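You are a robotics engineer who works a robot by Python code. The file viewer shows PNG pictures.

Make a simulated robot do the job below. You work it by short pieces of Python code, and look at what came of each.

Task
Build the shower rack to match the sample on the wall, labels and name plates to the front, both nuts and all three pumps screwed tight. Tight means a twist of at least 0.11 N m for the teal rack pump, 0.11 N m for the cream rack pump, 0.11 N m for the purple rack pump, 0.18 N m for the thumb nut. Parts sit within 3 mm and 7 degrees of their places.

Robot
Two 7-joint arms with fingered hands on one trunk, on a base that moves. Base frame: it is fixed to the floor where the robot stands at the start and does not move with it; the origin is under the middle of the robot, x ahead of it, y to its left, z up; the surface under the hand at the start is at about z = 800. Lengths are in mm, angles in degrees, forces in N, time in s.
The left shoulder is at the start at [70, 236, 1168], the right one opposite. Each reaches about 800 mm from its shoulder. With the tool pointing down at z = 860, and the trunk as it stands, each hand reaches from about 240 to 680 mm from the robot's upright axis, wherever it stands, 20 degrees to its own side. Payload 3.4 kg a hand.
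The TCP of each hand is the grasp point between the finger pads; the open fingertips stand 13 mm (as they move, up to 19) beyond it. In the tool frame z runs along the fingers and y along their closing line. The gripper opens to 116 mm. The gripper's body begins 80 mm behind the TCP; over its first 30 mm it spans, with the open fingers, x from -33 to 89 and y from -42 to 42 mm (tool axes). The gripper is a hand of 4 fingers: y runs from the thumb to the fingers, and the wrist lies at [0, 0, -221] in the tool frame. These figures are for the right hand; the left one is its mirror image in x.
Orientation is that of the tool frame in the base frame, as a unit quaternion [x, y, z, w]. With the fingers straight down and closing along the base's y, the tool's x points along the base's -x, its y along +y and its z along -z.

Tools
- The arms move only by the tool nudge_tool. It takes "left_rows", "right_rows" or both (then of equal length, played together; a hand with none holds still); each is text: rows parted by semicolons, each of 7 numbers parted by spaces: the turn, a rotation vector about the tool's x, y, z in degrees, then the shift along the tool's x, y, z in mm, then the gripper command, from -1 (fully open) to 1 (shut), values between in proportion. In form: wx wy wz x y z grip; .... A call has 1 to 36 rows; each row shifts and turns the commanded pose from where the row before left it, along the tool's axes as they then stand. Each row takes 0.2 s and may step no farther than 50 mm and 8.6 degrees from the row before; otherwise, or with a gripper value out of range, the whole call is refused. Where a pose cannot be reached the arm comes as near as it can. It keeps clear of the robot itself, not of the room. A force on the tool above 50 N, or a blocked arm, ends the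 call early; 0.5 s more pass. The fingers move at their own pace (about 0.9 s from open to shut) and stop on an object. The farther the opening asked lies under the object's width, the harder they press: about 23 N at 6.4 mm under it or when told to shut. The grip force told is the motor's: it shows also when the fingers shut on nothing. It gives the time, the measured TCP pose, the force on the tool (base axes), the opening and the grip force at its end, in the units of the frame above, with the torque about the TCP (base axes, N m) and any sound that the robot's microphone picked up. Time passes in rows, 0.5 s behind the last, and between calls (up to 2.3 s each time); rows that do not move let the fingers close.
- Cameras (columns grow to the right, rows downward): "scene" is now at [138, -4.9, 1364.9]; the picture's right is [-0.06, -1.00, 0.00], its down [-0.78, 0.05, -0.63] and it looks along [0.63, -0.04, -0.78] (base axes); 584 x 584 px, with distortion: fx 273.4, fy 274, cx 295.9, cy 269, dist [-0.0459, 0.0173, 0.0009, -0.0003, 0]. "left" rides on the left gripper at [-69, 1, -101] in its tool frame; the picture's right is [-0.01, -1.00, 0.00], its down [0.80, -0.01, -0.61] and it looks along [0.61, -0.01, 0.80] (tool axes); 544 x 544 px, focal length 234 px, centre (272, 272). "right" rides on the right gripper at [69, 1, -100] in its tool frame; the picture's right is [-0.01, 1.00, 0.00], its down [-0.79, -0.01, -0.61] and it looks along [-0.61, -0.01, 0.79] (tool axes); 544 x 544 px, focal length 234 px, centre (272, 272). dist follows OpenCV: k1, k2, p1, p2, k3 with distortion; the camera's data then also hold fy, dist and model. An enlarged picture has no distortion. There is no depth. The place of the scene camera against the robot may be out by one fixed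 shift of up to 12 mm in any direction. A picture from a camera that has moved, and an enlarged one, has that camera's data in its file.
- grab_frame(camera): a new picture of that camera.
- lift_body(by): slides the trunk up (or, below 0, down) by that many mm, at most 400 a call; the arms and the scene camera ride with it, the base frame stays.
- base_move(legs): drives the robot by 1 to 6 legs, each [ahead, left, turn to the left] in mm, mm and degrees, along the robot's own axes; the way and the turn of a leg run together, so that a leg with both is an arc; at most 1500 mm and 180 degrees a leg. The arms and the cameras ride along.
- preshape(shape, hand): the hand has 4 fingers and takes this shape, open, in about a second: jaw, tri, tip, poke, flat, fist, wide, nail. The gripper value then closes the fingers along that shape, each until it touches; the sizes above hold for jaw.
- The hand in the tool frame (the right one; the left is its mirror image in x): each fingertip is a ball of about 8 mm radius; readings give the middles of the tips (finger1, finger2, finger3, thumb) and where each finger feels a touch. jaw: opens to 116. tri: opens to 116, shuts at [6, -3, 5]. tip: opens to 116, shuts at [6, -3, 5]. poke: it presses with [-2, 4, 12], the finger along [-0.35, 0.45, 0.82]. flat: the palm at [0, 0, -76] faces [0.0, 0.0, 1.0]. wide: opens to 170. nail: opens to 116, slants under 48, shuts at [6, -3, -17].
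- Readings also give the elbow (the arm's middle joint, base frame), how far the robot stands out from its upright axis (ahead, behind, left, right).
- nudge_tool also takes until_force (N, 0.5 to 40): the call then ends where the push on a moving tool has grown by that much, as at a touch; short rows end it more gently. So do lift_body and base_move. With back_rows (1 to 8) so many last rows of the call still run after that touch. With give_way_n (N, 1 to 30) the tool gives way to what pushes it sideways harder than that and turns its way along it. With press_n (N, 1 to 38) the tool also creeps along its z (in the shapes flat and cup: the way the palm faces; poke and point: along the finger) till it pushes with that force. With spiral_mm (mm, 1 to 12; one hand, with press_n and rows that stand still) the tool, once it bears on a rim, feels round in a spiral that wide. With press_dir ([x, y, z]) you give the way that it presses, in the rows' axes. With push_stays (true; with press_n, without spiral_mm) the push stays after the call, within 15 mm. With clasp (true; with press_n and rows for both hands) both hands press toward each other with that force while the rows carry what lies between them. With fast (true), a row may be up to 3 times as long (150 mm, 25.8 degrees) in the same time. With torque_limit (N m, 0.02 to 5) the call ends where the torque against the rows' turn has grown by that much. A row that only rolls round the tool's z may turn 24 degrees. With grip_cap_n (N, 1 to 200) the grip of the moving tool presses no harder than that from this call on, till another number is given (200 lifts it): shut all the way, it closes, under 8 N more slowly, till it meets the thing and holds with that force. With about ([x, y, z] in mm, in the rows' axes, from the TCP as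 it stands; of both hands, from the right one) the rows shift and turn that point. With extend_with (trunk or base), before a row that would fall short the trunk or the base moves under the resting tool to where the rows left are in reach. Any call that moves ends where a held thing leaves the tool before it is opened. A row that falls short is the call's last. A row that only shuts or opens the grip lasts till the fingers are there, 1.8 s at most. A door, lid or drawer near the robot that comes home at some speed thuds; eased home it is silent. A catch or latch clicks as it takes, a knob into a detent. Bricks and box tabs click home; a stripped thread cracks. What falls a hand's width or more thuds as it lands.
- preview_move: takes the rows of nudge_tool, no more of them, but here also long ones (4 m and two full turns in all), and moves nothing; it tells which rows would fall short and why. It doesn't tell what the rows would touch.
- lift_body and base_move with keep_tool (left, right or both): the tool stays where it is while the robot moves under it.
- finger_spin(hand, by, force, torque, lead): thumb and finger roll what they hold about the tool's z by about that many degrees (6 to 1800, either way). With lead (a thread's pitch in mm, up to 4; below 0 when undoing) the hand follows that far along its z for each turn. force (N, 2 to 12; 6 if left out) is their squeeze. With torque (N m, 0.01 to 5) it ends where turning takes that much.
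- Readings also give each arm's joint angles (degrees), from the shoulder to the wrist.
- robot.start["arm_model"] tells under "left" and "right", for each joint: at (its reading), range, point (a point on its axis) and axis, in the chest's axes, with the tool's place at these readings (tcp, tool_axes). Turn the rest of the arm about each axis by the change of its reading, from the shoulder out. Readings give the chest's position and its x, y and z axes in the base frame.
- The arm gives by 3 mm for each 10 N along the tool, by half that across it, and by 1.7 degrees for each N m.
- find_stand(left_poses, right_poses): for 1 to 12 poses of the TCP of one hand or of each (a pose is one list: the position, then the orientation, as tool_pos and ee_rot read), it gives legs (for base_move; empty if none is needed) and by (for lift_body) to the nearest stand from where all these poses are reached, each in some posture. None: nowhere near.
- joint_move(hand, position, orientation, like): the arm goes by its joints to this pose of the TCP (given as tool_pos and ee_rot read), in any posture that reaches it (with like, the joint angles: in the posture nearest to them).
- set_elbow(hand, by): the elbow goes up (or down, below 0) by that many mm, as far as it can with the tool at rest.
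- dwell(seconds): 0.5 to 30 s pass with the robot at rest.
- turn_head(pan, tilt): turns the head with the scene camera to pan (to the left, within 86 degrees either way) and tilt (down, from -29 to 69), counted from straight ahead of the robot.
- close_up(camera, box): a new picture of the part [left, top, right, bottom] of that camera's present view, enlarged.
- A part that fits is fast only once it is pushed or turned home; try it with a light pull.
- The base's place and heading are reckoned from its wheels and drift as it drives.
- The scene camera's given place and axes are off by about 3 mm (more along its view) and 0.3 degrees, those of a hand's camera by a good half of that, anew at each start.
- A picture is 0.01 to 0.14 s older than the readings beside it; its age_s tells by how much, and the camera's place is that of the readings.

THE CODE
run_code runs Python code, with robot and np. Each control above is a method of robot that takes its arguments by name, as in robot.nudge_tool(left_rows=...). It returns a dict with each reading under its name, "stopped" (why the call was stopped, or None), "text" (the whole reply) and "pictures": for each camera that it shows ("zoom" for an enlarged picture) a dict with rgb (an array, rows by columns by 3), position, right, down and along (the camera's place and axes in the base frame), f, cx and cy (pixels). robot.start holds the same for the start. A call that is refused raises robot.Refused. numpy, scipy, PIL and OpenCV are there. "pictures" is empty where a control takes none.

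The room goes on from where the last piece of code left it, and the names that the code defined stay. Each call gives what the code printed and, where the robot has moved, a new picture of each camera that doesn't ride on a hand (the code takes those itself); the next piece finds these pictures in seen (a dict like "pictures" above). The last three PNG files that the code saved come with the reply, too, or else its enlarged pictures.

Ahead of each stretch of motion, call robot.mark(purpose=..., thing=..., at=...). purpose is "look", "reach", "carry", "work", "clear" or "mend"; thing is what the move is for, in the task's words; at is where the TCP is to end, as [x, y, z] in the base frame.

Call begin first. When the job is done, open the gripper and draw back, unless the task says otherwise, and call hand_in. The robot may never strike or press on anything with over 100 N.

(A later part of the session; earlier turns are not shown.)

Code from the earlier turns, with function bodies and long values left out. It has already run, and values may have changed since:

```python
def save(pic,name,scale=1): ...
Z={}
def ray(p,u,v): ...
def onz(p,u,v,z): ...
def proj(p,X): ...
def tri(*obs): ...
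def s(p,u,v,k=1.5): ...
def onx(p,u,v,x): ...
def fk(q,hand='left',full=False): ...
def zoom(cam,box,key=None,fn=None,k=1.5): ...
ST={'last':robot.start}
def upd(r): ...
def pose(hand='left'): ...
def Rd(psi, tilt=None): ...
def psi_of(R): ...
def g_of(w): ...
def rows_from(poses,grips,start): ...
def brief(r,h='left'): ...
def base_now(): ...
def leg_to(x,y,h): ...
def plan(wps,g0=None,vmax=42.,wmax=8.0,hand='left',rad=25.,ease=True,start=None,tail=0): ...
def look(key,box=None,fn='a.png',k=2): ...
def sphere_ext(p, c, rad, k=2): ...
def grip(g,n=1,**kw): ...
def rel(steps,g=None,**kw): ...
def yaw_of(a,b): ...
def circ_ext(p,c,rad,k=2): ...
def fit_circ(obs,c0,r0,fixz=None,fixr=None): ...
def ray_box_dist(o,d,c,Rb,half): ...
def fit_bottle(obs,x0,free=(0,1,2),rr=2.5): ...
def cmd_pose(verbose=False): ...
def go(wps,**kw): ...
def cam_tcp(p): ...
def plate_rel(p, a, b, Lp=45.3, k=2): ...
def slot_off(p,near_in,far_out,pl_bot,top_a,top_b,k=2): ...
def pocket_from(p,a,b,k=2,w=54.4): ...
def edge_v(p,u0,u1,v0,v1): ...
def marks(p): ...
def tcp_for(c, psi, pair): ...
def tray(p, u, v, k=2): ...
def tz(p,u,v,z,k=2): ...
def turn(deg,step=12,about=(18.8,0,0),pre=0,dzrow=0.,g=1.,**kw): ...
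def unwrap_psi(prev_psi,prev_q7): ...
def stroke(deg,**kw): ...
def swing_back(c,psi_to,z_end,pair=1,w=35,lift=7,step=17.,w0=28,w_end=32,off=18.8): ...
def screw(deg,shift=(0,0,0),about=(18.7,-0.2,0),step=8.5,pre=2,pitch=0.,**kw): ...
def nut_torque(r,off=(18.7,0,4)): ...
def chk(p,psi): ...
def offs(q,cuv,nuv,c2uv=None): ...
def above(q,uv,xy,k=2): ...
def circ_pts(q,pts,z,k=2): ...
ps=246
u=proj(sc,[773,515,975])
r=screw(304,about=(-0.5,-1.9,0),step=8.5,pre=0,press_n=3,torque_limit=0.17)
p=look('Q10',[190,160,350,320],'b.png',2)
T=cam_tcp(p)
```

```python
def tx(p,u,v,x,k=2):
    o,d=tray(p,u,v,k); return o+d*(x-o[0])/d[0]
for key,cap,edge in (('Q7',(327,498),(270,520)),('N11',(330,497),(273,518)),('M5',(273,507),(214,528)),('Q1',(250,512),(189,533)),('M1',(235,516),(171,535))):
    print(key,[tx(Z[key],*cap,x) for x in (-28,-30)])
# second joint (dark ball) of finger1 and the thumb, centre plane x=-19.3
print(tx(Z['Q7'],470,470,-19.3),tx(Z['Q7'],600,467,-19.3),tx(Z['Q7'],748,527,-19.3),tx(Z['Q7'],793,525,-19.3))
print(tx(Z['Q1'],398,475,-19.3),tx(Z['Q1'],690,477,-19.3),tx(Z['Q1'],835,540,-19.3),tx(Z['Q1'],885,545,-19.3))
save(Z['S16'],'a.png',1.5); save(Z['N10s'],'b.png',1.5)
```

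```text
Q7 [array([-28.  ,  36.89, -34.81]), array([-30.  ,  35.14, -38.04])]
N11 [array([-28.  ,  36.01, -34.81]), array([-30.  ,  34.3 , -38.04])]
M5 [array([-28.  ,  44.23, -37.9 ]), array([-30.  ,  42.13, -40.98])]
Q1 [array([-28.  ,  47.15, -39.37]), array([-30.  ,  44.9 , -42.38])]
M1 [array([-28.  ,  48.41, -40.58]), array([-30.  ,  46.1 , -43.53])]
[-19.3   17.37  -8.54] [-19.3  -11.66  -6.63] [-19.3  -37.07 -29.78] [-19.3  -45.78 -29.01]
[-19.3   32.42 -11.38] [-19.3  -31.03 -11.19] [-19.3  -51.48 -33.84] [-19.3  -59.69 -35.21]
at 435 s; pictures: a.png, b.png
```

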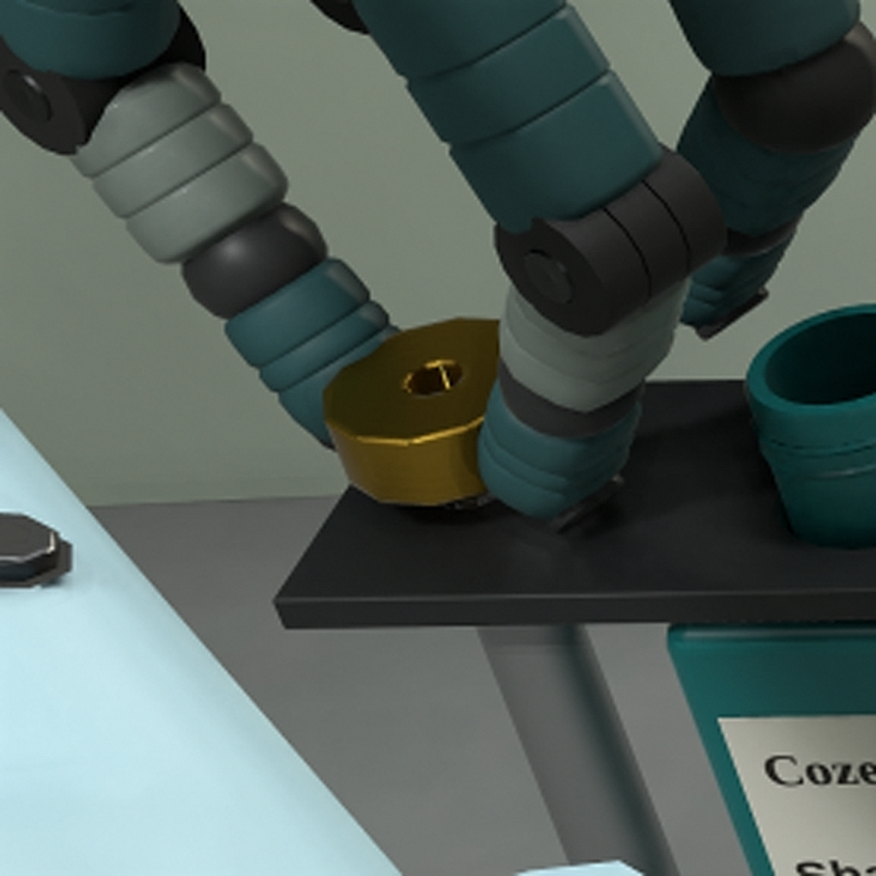

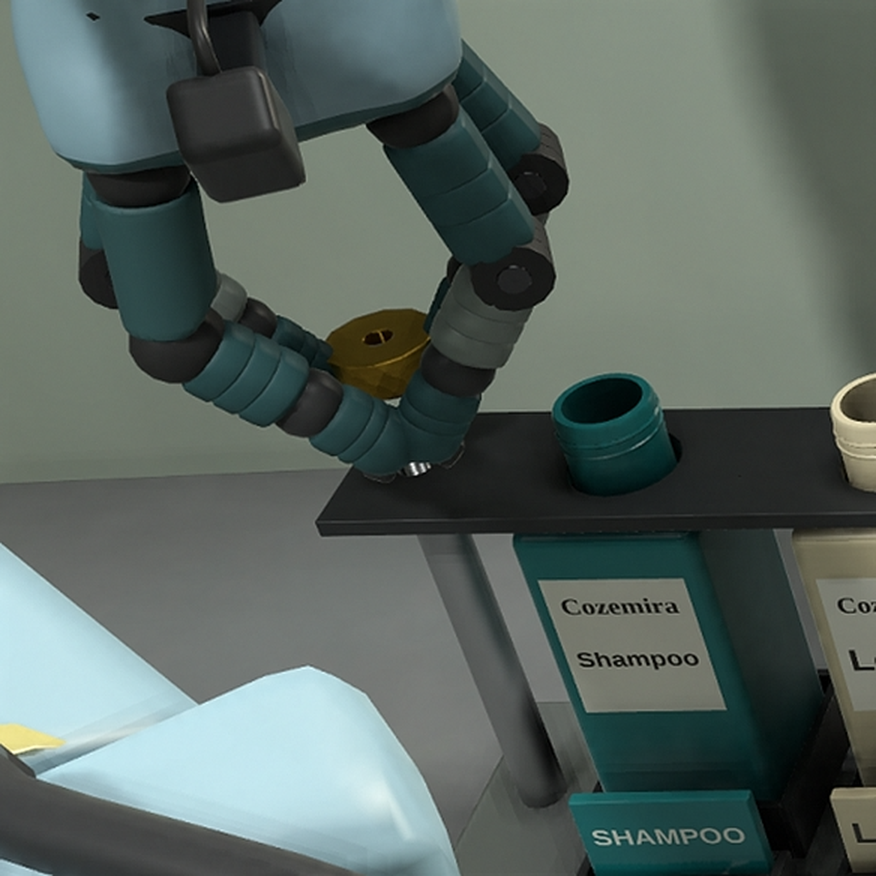

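```python
def nozzle_az(q,head,tip,zh=-20.,zt=-17.5):
    a=tz(q,*head,zh); b=tz(q,*tip,zt); d=q['tcp'][1].apply(b-a); print(a,b); return np.degrees(np.arctan2(d[1],d[0]))
na=nozzle_az(Z['Q10'],(603,845),(124,886)); print(na)
def pump_back(c,psi_to,z_end,w=28,lift=41,step=22.):
    Pc,Rc=cmd_pose(); ps0=ST['psi']; ps0=ps0+((psi_of(Rc)-ps0+180)%360-180)
    zt=Pc[2]+lift; D=psi_to-ps0
    n=int(np.ceil(abs(D)/step))+1
    wts=np.ones(n);wts[0]=.5;wts[-1]=.5
    pss=ps0+np.cumsum(wts)/wts.sum()*D
    poses=[(Pc,Rc),(np.r_[c,Pc[2]+10],Rd(ps0)),(np.r_[c,Pc[2]+28],Rd(ps0)),(np.r_[c,zt],Rd(ps0))]
    poses+=[(np.r_[c,zt+2],Rd(p_)) for p_ in pss]
    poses+=[(np.r_[c,zt-4],Rd(psi_to)),(np.r_[c,zt-18],Rd(psi_to)),(np.r_[c,z_end+10],Rd(psi_to)),(np.r_[c,z_end+3],Rd(psi_to)),(np.r_[c,z_end],Rd(psi_to))]
    gs=[g_of(w)]*len(poses)
    rl=rows_from(poses,gs,(Pc,Rc)).split('; '); rl[0]='0 0 0 0 0 0 %.3f'%gs[0]
    r=upd(robot.nudge_tool(left_rows='; '.join(rl),fast=True)); ST['psi']=psi_to; ST['g']=gs[-1]; brief(r); return r
Pc,Rc=cmd_pose(); cT=(Pc+Rc.apply([-0.5,-1.9,0]))[:2]; print(cT)
robot.mark(purpose='work',thing='teal rack pump',at=[cT[0],cT[1],945])
pump_back(cT,na+180,947.0)
p=look('Q11',[190,160,350,320],'b.png',2); T=cam_tcp(p); print(T,cmd_pose()[0])
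zoom('scene',[u[0]-30,u[1]-25,u[0]+30,u[1]+35],'Q11s','c.png',2)
```

```text
[ -0.1  -2.6 -20. ] [  6.02  30.91 -17.5 ]
42.605916435354565
[766.03 512.88]
t 440.4 stop: None | pos [765.2 513.2 947.2] psi -137.4 z [-0.005, 0.002, -1.0] F [1.3, 0.9, 0.4] M [-0.07, 0.03, 0.04] w 27.2 gf 0.0 q [60.4, 117.0, -102.4, 58.1, -55.8, 66.2, 124.6]
   > left joints allow a turn about the tool's z of: [300.0, -50.0]
[765.32 513.49 947.95] [765.99 513.07 947.09]
at 440 s; pictures: scene, b.png, c.png
```

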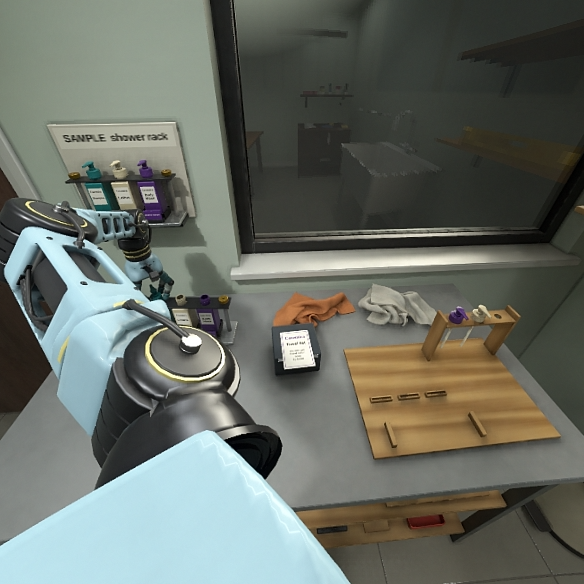

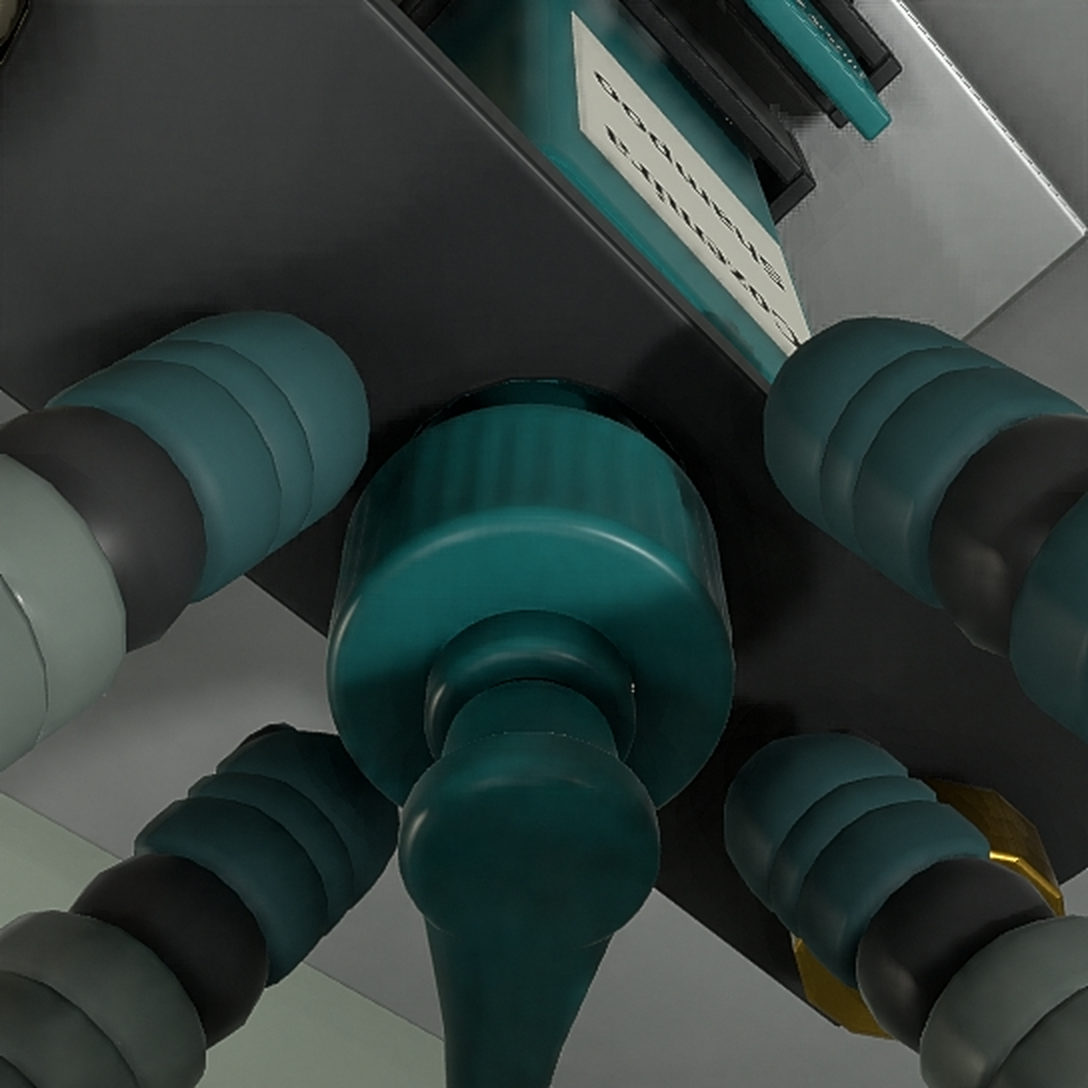

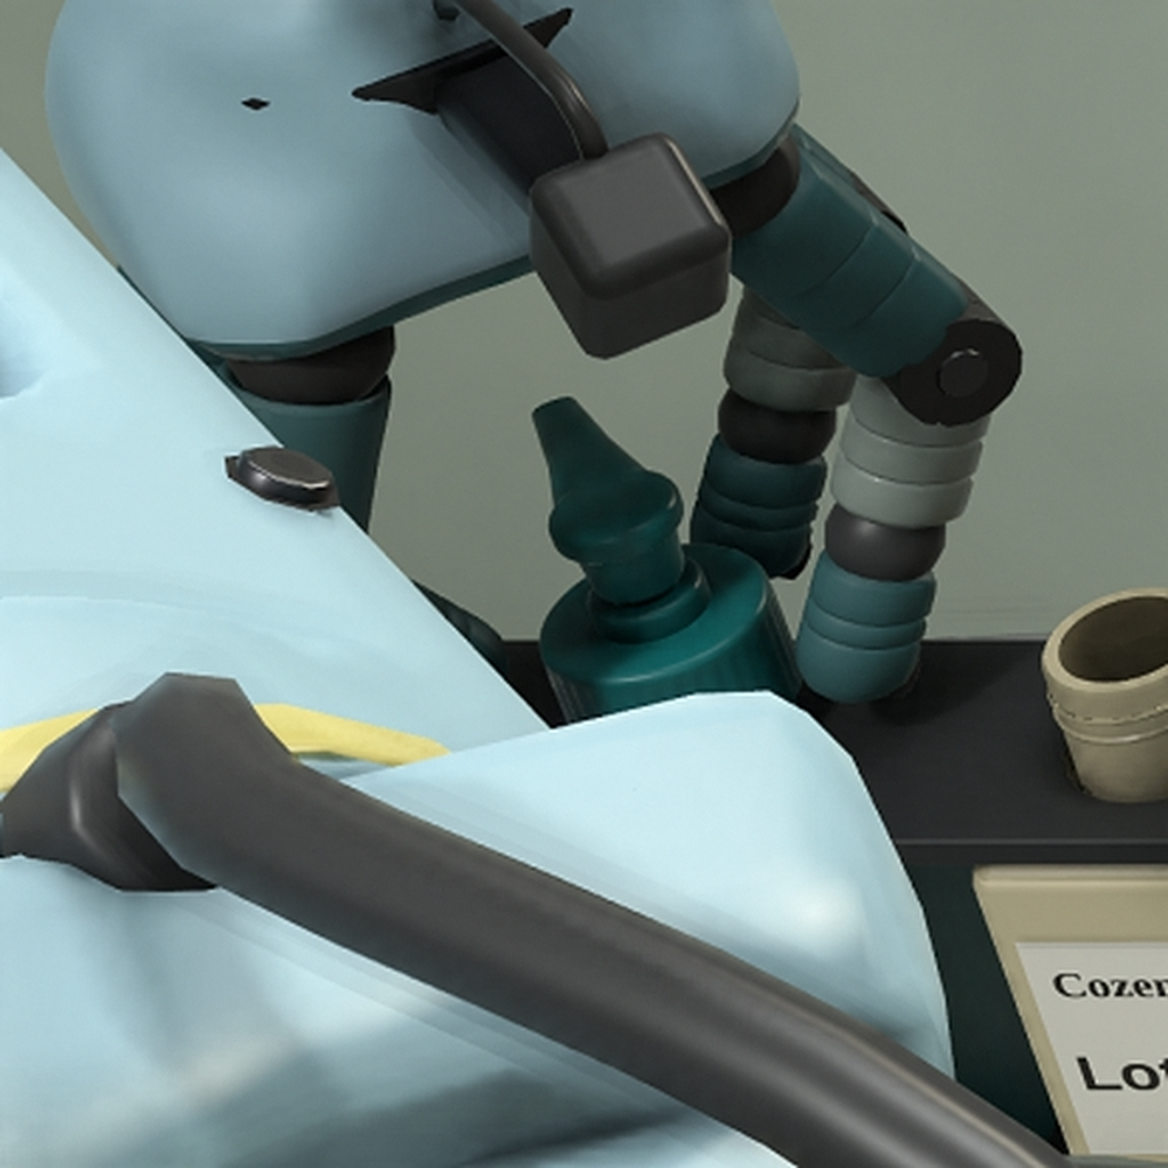

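```python
def collar_tool(q,pts,zs=(-3,-2,-1,0,1)):
    T=cam_tcp(q); R=q['tcp'][1]
    for z in zs:
        c,r_,res=circ_pts(q,pts,T[2]-z); print(z,round(r_,2),np.abs(res).max(),R.inv().apply(np.r_[c,T[2]-z]-T))
collar_tool(Z['Q11'],[(327,675),(338,735),(365,778),(400,806),(370,575),(440,525),(530,506),(620,525),(695,580),(735,675),(722,735),(690,783),(660,806)])
G2=g_of(2.)
r=upd(robot.nudge_tool(left_rows='0 0 0 0 1.8 0.5 %.3f; 0 0 0 0 0 0 %.3f; 0 0 0 0 0 0 %.4f; 0 0 0 0 0 0 %.4f; 0 0 0 0 0 0 %.4f'%(g_of(22),g_of(16),G2,G2,G2))); ST['g']=G2; brief(r); print(r['left_fingertips'])
p=look('Q12',[190,160,350,320],'b.png',2); T=cam_tcp(p); print(T,cmd_pose()[0])
```

```text
-3 15.25 0.2 [-0.7   2.44 -3.01]
-2 15.4 0.21 [-0.01  2.46 -2.01]
-1 15.56 0.21 [ 0.69  2.47 -1.01]
0 15.72 0.21 [ 1.39  2.49 -0.02]
1 15.87 0.21 [2.09 2.51 0.98]
t 442.1 stop: None | pos [768.8 513.  945.3] psi -137.5 z [-0.005, 0.002, -1.0] F [1.1, -0.2, -0.2] M [0.0, -0.03, 0.0] w 14.3 gf 22.6 q [60.4, 116.7, -102.5, 58.0, -55.8, 66.0, 124.7]
   > left_mean force: [0.2, -0.29, -0.15]
   > left_touch: [[-15.1, 5.2, 1.7], [15.6, 1.7, -0.1], [14.8, -5.7, 0.9], [-14.5, -4.6, -0.2]]
   > right_mean force: [-0.05, 0.01, -0.1]
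   > left joints allow a turn about the tool's z of: [300.0, -50.0]
[[-19.2, 7.4, 0.3], [18.7, 4.6, 0.0], [19.0, -6.7, 0.6], [-19.9, -6.6, 0.2]]
[767.21 512.6  946.05] [767.03 511.54 946.43]
at 442 s; pictures: scene, b.png
```

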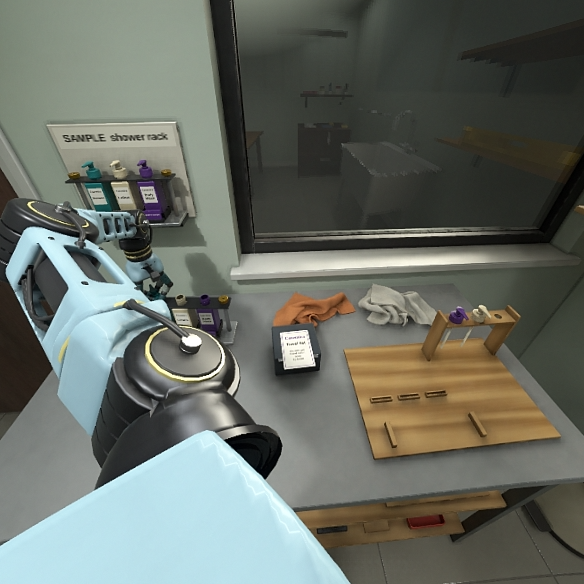

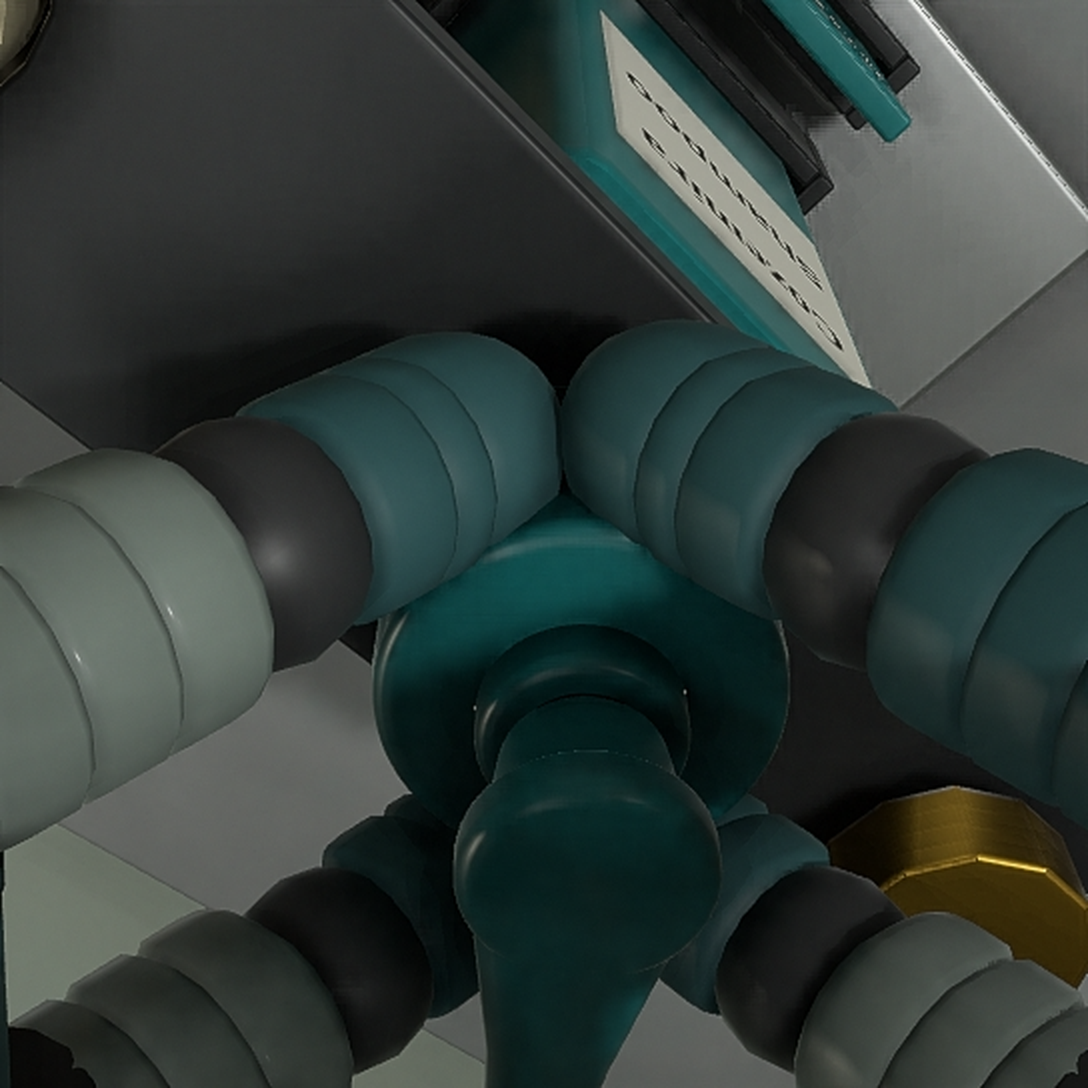

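```python
def screw(deg,shift=(0,0,0),about=(18.7,-0.2,0),step=8.5,pre=2,pitch=0.,g=1.,**kw):
    ps0=ST['psi'];q0=ST['last']['left_joint angles'][6]
    n=int(np.ceil(abs(deg)/step)); a=deg/n
    rows=(['0 0 0 %.2f %.2f %.2f %.4f'%(*shift,g)]+['0 0 0 0 0 0 %.4f'%g]*(pre-1) if pre else [])+['0 0 %.3f 0 0 %.4f %.4f'%(a,pitch*a/360,g)]*n
    if about is not None: kw['about']=list(about)
    r=upd(robot.nudge_tool(left_rows='; '.join(rows),**kw))
    ST['psi']=unwrap_psi(ps0,q0); ST['g']=g; brief(r); print('psi',ST['psi'],r['left_fingertips']); return r
r=screw(284,about=(0,-1.0,0),step=8,pre=0,pitch=3.2,g=G2,torque_limit=0.17)
p=look('Q13',[190,160,350,320],'b.png',2); T=cam_tcp(p); print(T,cmd_pose()[0])
zoom('scene',[u[0]-30,u[1]-25,u[0]+30,u[1]+35],'Q13s','c.png',2)
```

```text
t 449.2 stop: stopped in row 32 (left hand): the torque grew by the amount asked; the commanded pose is now the measured one | pos [766.3 513.6 944.2] psi -23.2 z [-0.001, 0.006, -1.0] F [0.2, 0.8, 0.5] M [0.05, -0.03, 0.03] w 7.6 gf 23.2 q [84.5, 119.1, -105.3, 57.7, -77.0, 74.5, -116.9]
   > left_touch: [[-13.8, 4.9, 1.8], [14.0, -0.1, -0.5], [13.2, -5.6, 2.0], [-15.5, -3.7, -3.5]]
   > left joints allow a turn about the tool's z of: [50.0, -300.0]
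   > stopped in row 32 (left hand): the torque grew by the amount asked; the commanded pose is now the measured one
psi -23.180977606967616 [[-18.8, 6.1, 2.8], [19.2, 0.2, -1.1], [19.1, -5.7, 2.4], [-20.8, -1.7, 0.9]]
[766.23 512.92 942.42] [766.85 513.61 942.92]
at 450 s; pictures: scene, b.png, c.png
```

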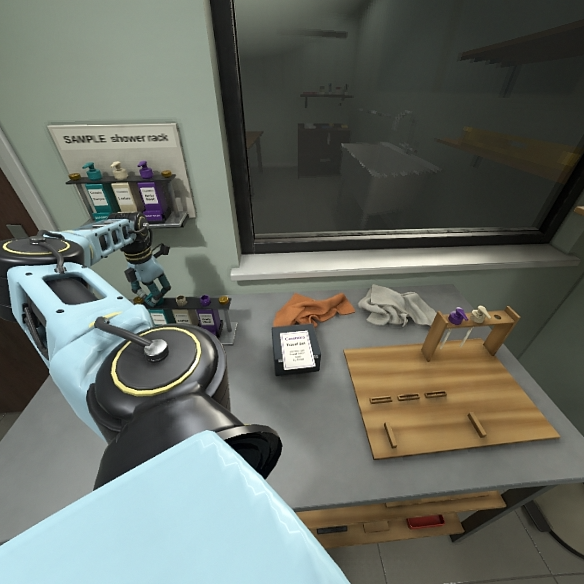

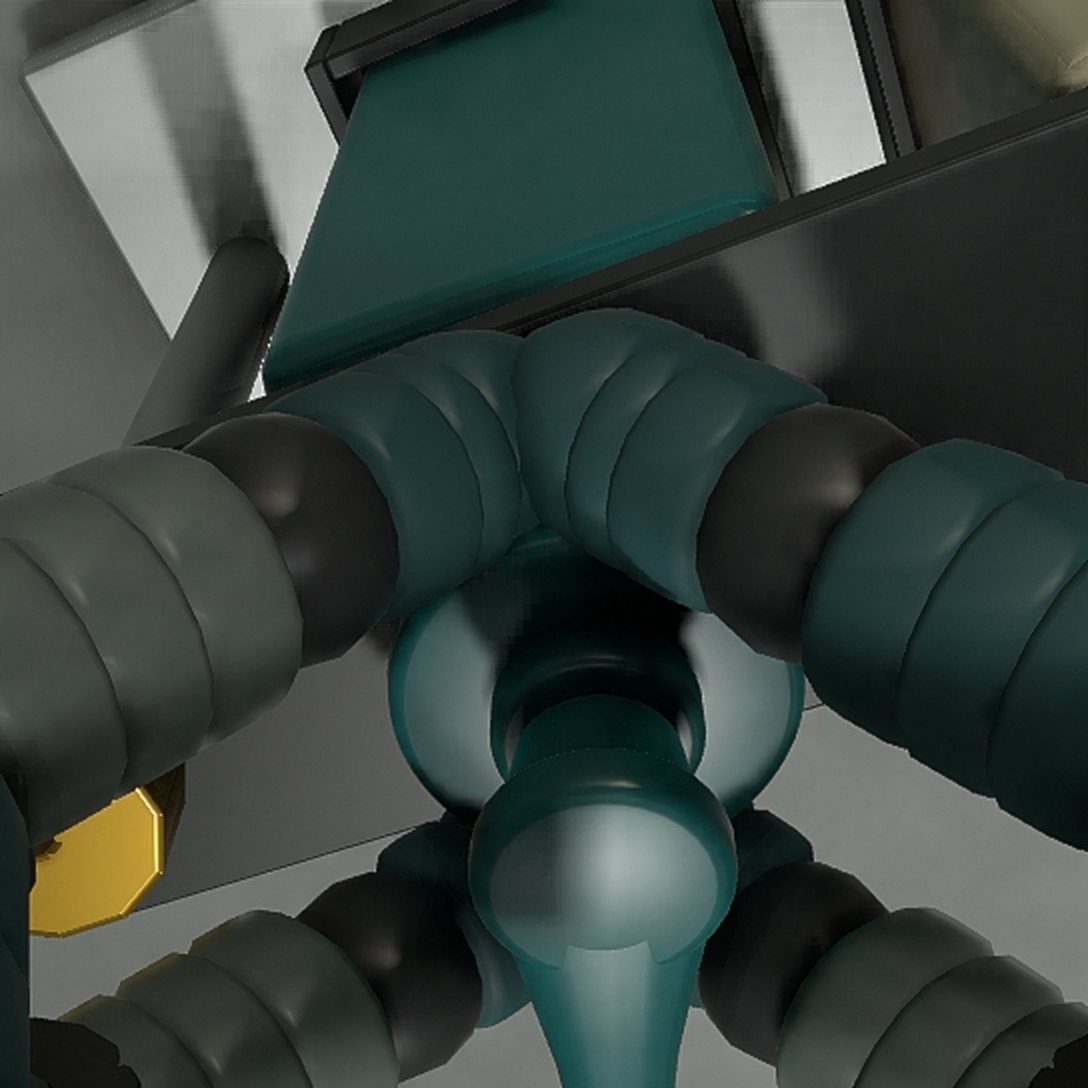

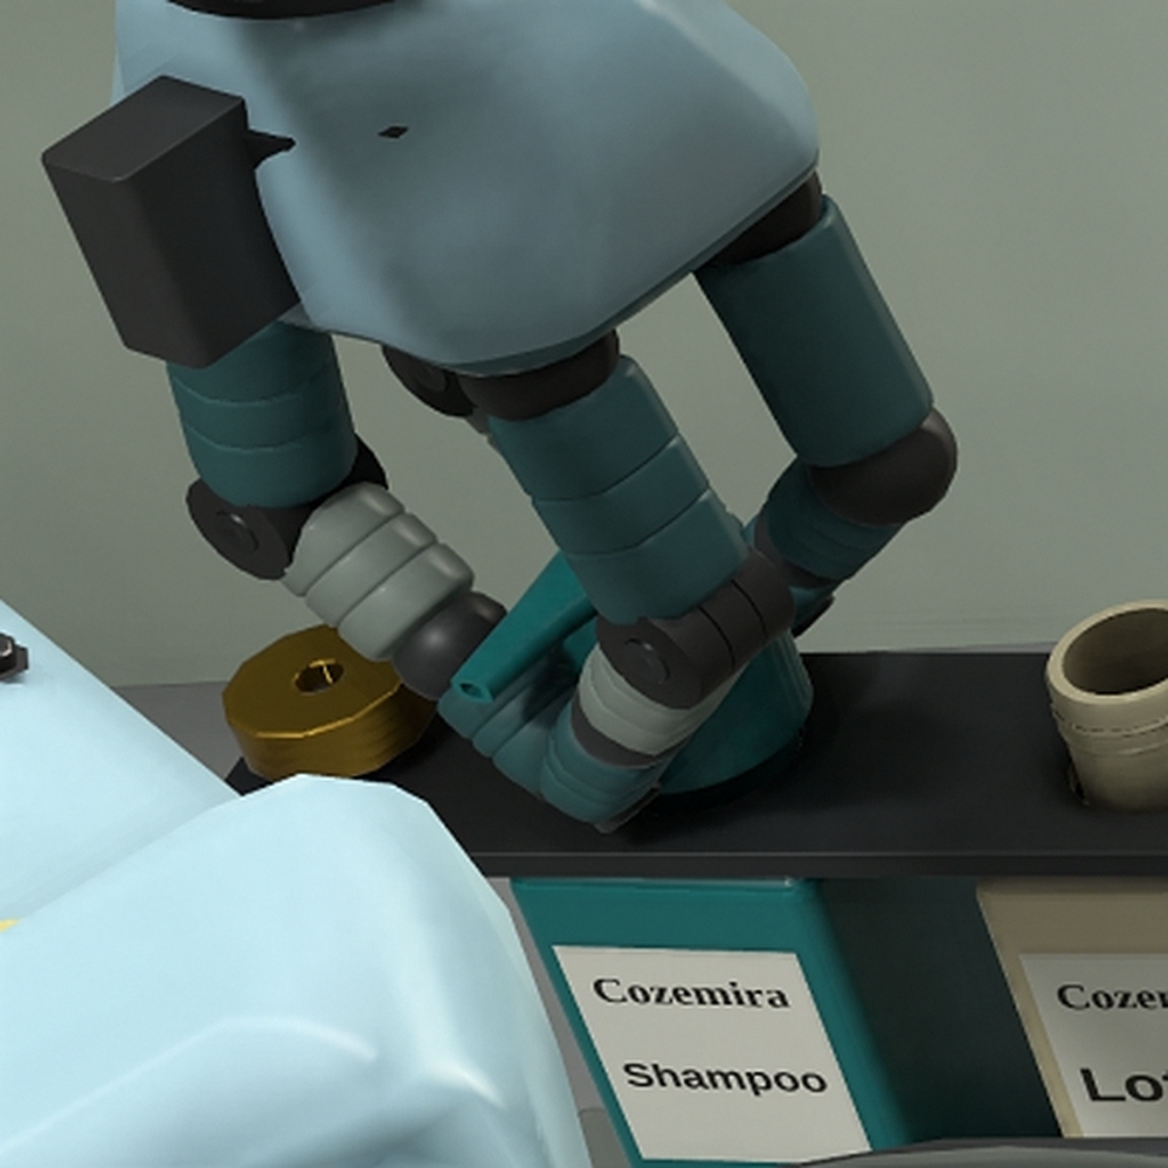

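```python
r=upd(robot.nudge_tool(left_rows='; '.join(['0 0 1 0 0 0 %.4f'%G2]*3+['0 0 0 0 0 0 %.4f'%G2]*2),about=[0,-2.3,0])); brief(r); ST['psi']-=3
print('torque',nut_torque(r,(0,-2.3,0)))
p=look('Q14',[190,160,350,320],'b.png',2); print(cam_tcp(p))
a=look('Q14f',None,'a.png',2)
```

```text
t 450.6 stop: None | pos [766.6 513.9 942.7] psi -25.9 z [-0.004, 0.009, -1.0] F [0.0, 0.6, 0.1] M [-0.02, -0.04, 0.12] w 6.2 gf 22.8 q [84.5, 119.1, -105.2, 57.5, -76.9, 74.7, -119.6]
   > left_mean force: [-0.23, -0.54, 0.05]
   > left_touch: [[-15.8, 4.3, 1.5], -, [16.1, -4.4, 2.5], [-17.1, -3.2, -1.7]]
   > right_mean force: [-0.03, -0.04, 0.11]
   > left joints allow a turn about the tool's z of: [50.0, -300.0]
torque 0.12060231960400708
[766.31 514.48 943.23]
at 451 s; pictures: scene, b.png, a.png
```

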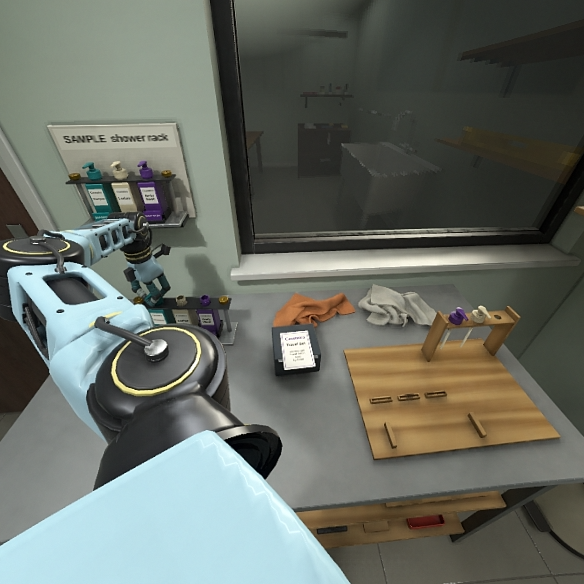

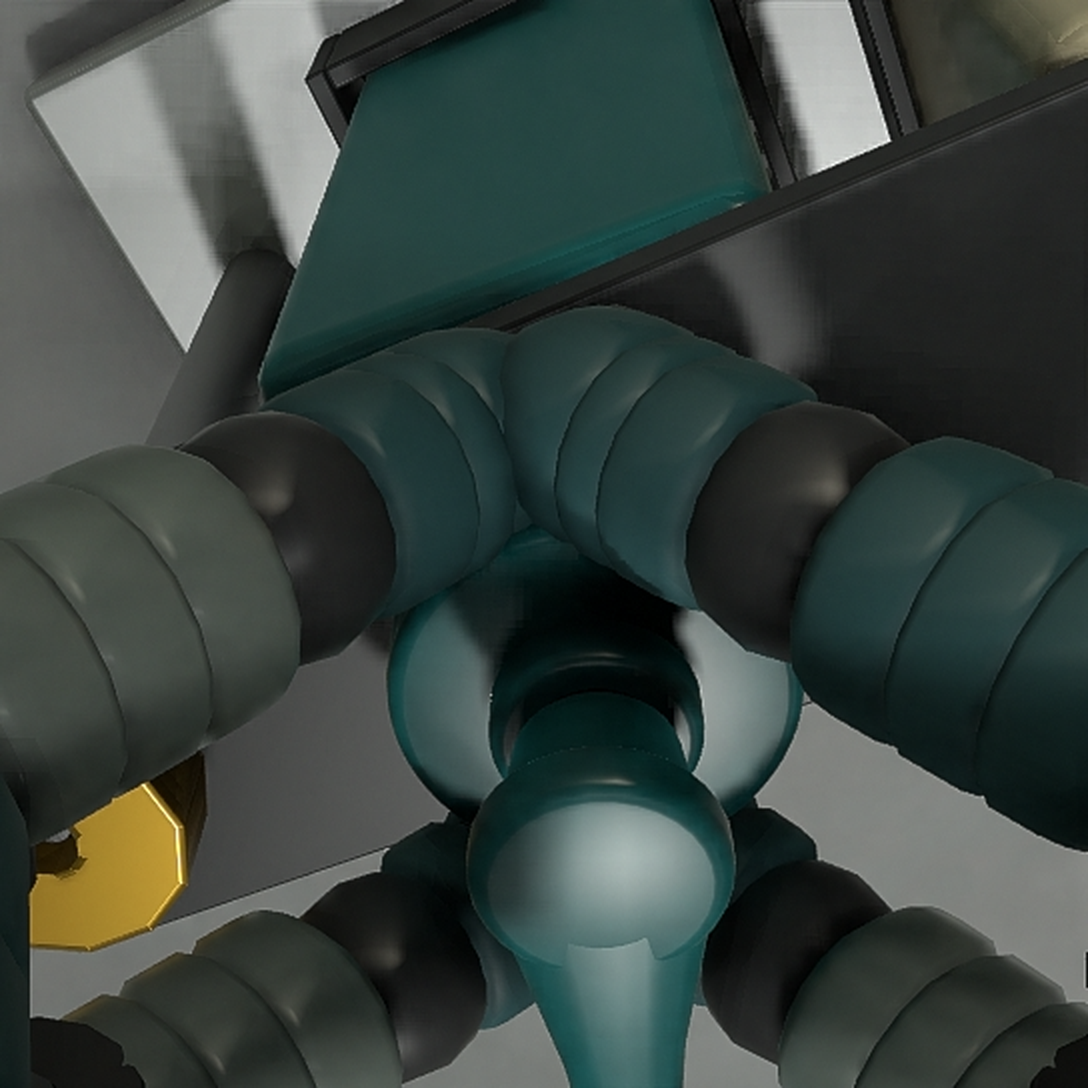

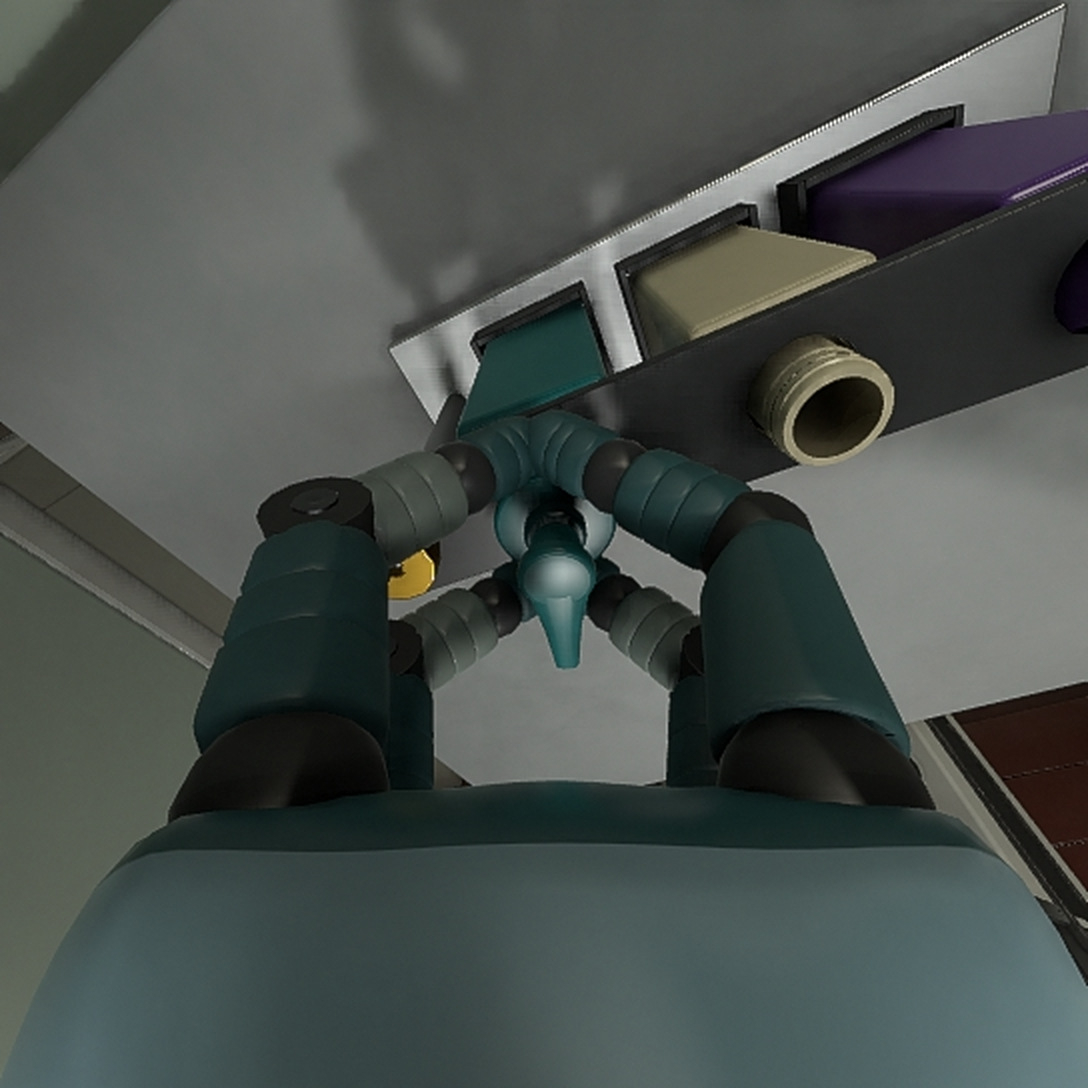

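```python
r=upd(robot.nudge_tool(left_rows='; '.join(['0 0 1 0 0 0 %.4f'%G2]*2+['0 0 0 0 0 0 %.4f'%G2]*2),about=[0,-2.3,0])); brief(r); ST['psi']-=2
print('torque',nut_torque(r,(0,-2.3,0)))
g_=robot.grab_frame(camera='left'); print(g_.keys()); print(g_['text'][:300])
p=look('Q15',[190,160,350,320],'b.png',2); print(cam_tcp(p))
```

```text
t 451.7 stop: None | pos [766.5 513.5 942.5] psi -27.9 z [0.002, 0.01, -1.0] F [1.0, 0.2, -0.3] M [0.04, -0.04, 0.18] w 5.9 gf 23.0 q [84.4, 119.2, -105.2, 57.9, -77.1, 74.4, -121.3]
   > left_mean force: [-0.27, 1.16, 0.36]
   > left_touch: [[-15.7, 4.7, 1.9], -, [15.7, -4.3, 1.6], [-17.0, -3.4, -3.6]]
   > right_mean force: [0.11, 0.14, 0.0]
   > left joints allow a turn about the tool's z of: [50.0, -300.0]
torque 0.17818283593892328
dict_keys(['stopped', 'text', 'taken', 'pictures'])
taken
[767.23 513.83 942.56]
at 452 s; pictures: scene, b.png
```

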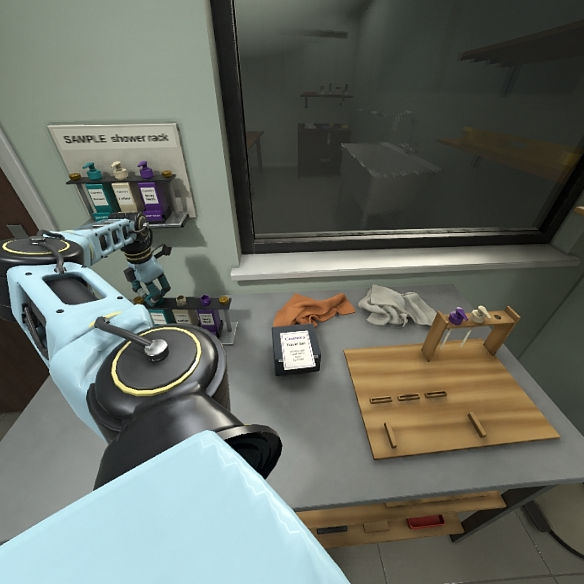

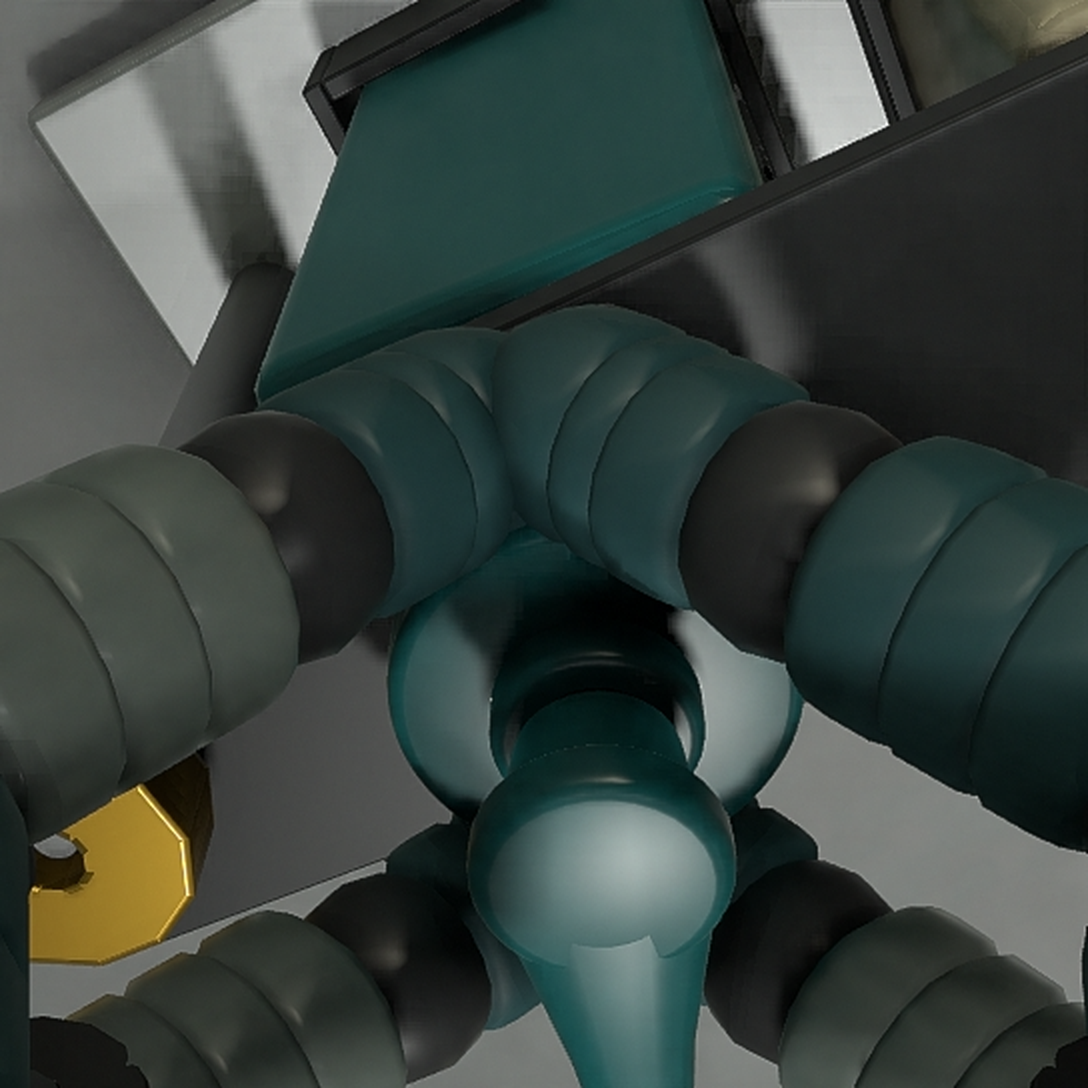

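```python
q=Z['Q15']
def az(q,a,b,z,k=2):
    A=onz(*s(q,*a,k),z);B=onz(*s(q,*b,k),z); d=B-A; return round(float(np.degrees(np.arctan2(d[1],d[0]))),2),A,B
print('plate',az(q,(520,312),(1080,64),922))
print('base',az(q,(37,121),(255,0),806))
print('bottle',az(q,(290,362),(725,188),917))
print('pocket',az(q,(337,78),(512,0),826))
print(nozzle_az(Z['Q14f'],(556,574),(568,664)))
```

```text
plate (-92.61, array([787.59, 507.08, 922.  ]), array([785.57, 462.76, 922.  ]))
base (-91.45, array([805.24, 580.29, 806.  ]), array([804.3, 543.3, 806. ]))
bottle (-95.05, array([790.85, 527.37, 917.  ]), array([787.47, 489.16, 917.  ]))
pocket (-95.0, array([793.7 , 533.83, 826.  ]), array([791.55, 509.24, 826.  ]))
[  1.27  -2.53 -20.  ] [ 36.64  -6.85 -17.5 ]
161.05202102616107
at 452 s; pictures: none, as the robot has not moved
```

```python
robot.mark(purpose='clear',thing='teal rack pump',at=[700,440,1030])
grip(g_of(28))
Pc,Rc=cmd_pose(); cT=(Pc+Rc.apply([0,-2.3,0]))[:2]; print(cT)
go([((cT[0],cT[1],952),-28,28),((cT[0],cT[1],1000),-26,28),((700,440,1030),30,30)],rad=12,vmax=36)
robot.mark(purpose='reach',thing='purple rack pump',at=[658,-276,965.5])
lg=leg_to(73,22,-60); print(lg)
r=upd(robot.base_move(legs=[lg])); brief(r); print(base_now(), ST['last']['chest position'])
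sc=robot.grab_frame(camera='scene')['pictures']['scene']; u=proj(sc,[658,-306,960])
zoom('scene',[u[0]-35,u[1]-35,u[0]+35,u[1]+35],'pH','a.png',2)
u=proj(sc,[764,446,930])
zoom('scene',[u[0]-55,u[1]-55,u[0]+55,u[1]+55],'rackH','b.png',2)
```

```text
t 453.1 stop: None | pos [766.2 514.1 942.6] psi -28.2 z [-0.0, 0.006, -1.0] F [-0.5, -0.3, -0.5] M [-0.03, -0.03, 0.03] w 27.7 gf 0.1 q [84.3, 119.3, -105.1, 58.0, -77.1, 74.4, -121.6]
   > left_mean force: [0.47, 0.3, 0.08]
   > right_mean force: [0.15, 0.01, 0.17]
   > left joints allow a turn about the tool's z of: [50.0, -300.0]
[765.51 511.37]
t 455.8 stop: None | pos [ 701.6  441.5 1029. ] psi 30.0 z [0.005, 0.003, -1.0] F [-0.6, -1.1, -0.5] M [-0.02, -0.03, 0.01] w 28.7 gf 0.0 q [72.9, 137.0, -86.6, 93.7, -78.2, 80.7, -43.9]
   > left joints allow a turn about the tool's z of: [130.0, -290.0]
[142.2, -78.3, -0.3]
t 458.1 stop: None | pos [ 705.7  272.6 1030.1] psi 29.5 z [0.0, 0.0, -1.0] F [-0.7, -1.1, -0.3] M [-0.04, 0.0, 0.0] w 28.7 gf 0.0 q [72.9, 137.0, -86.6, 93.6, -77.9, 80.9, -44.1]
[ 72.7  23.5 -60.3] [75.6, 22.8, 1239.5]
at 458 s; pictures: scene, a.png, b.png
```

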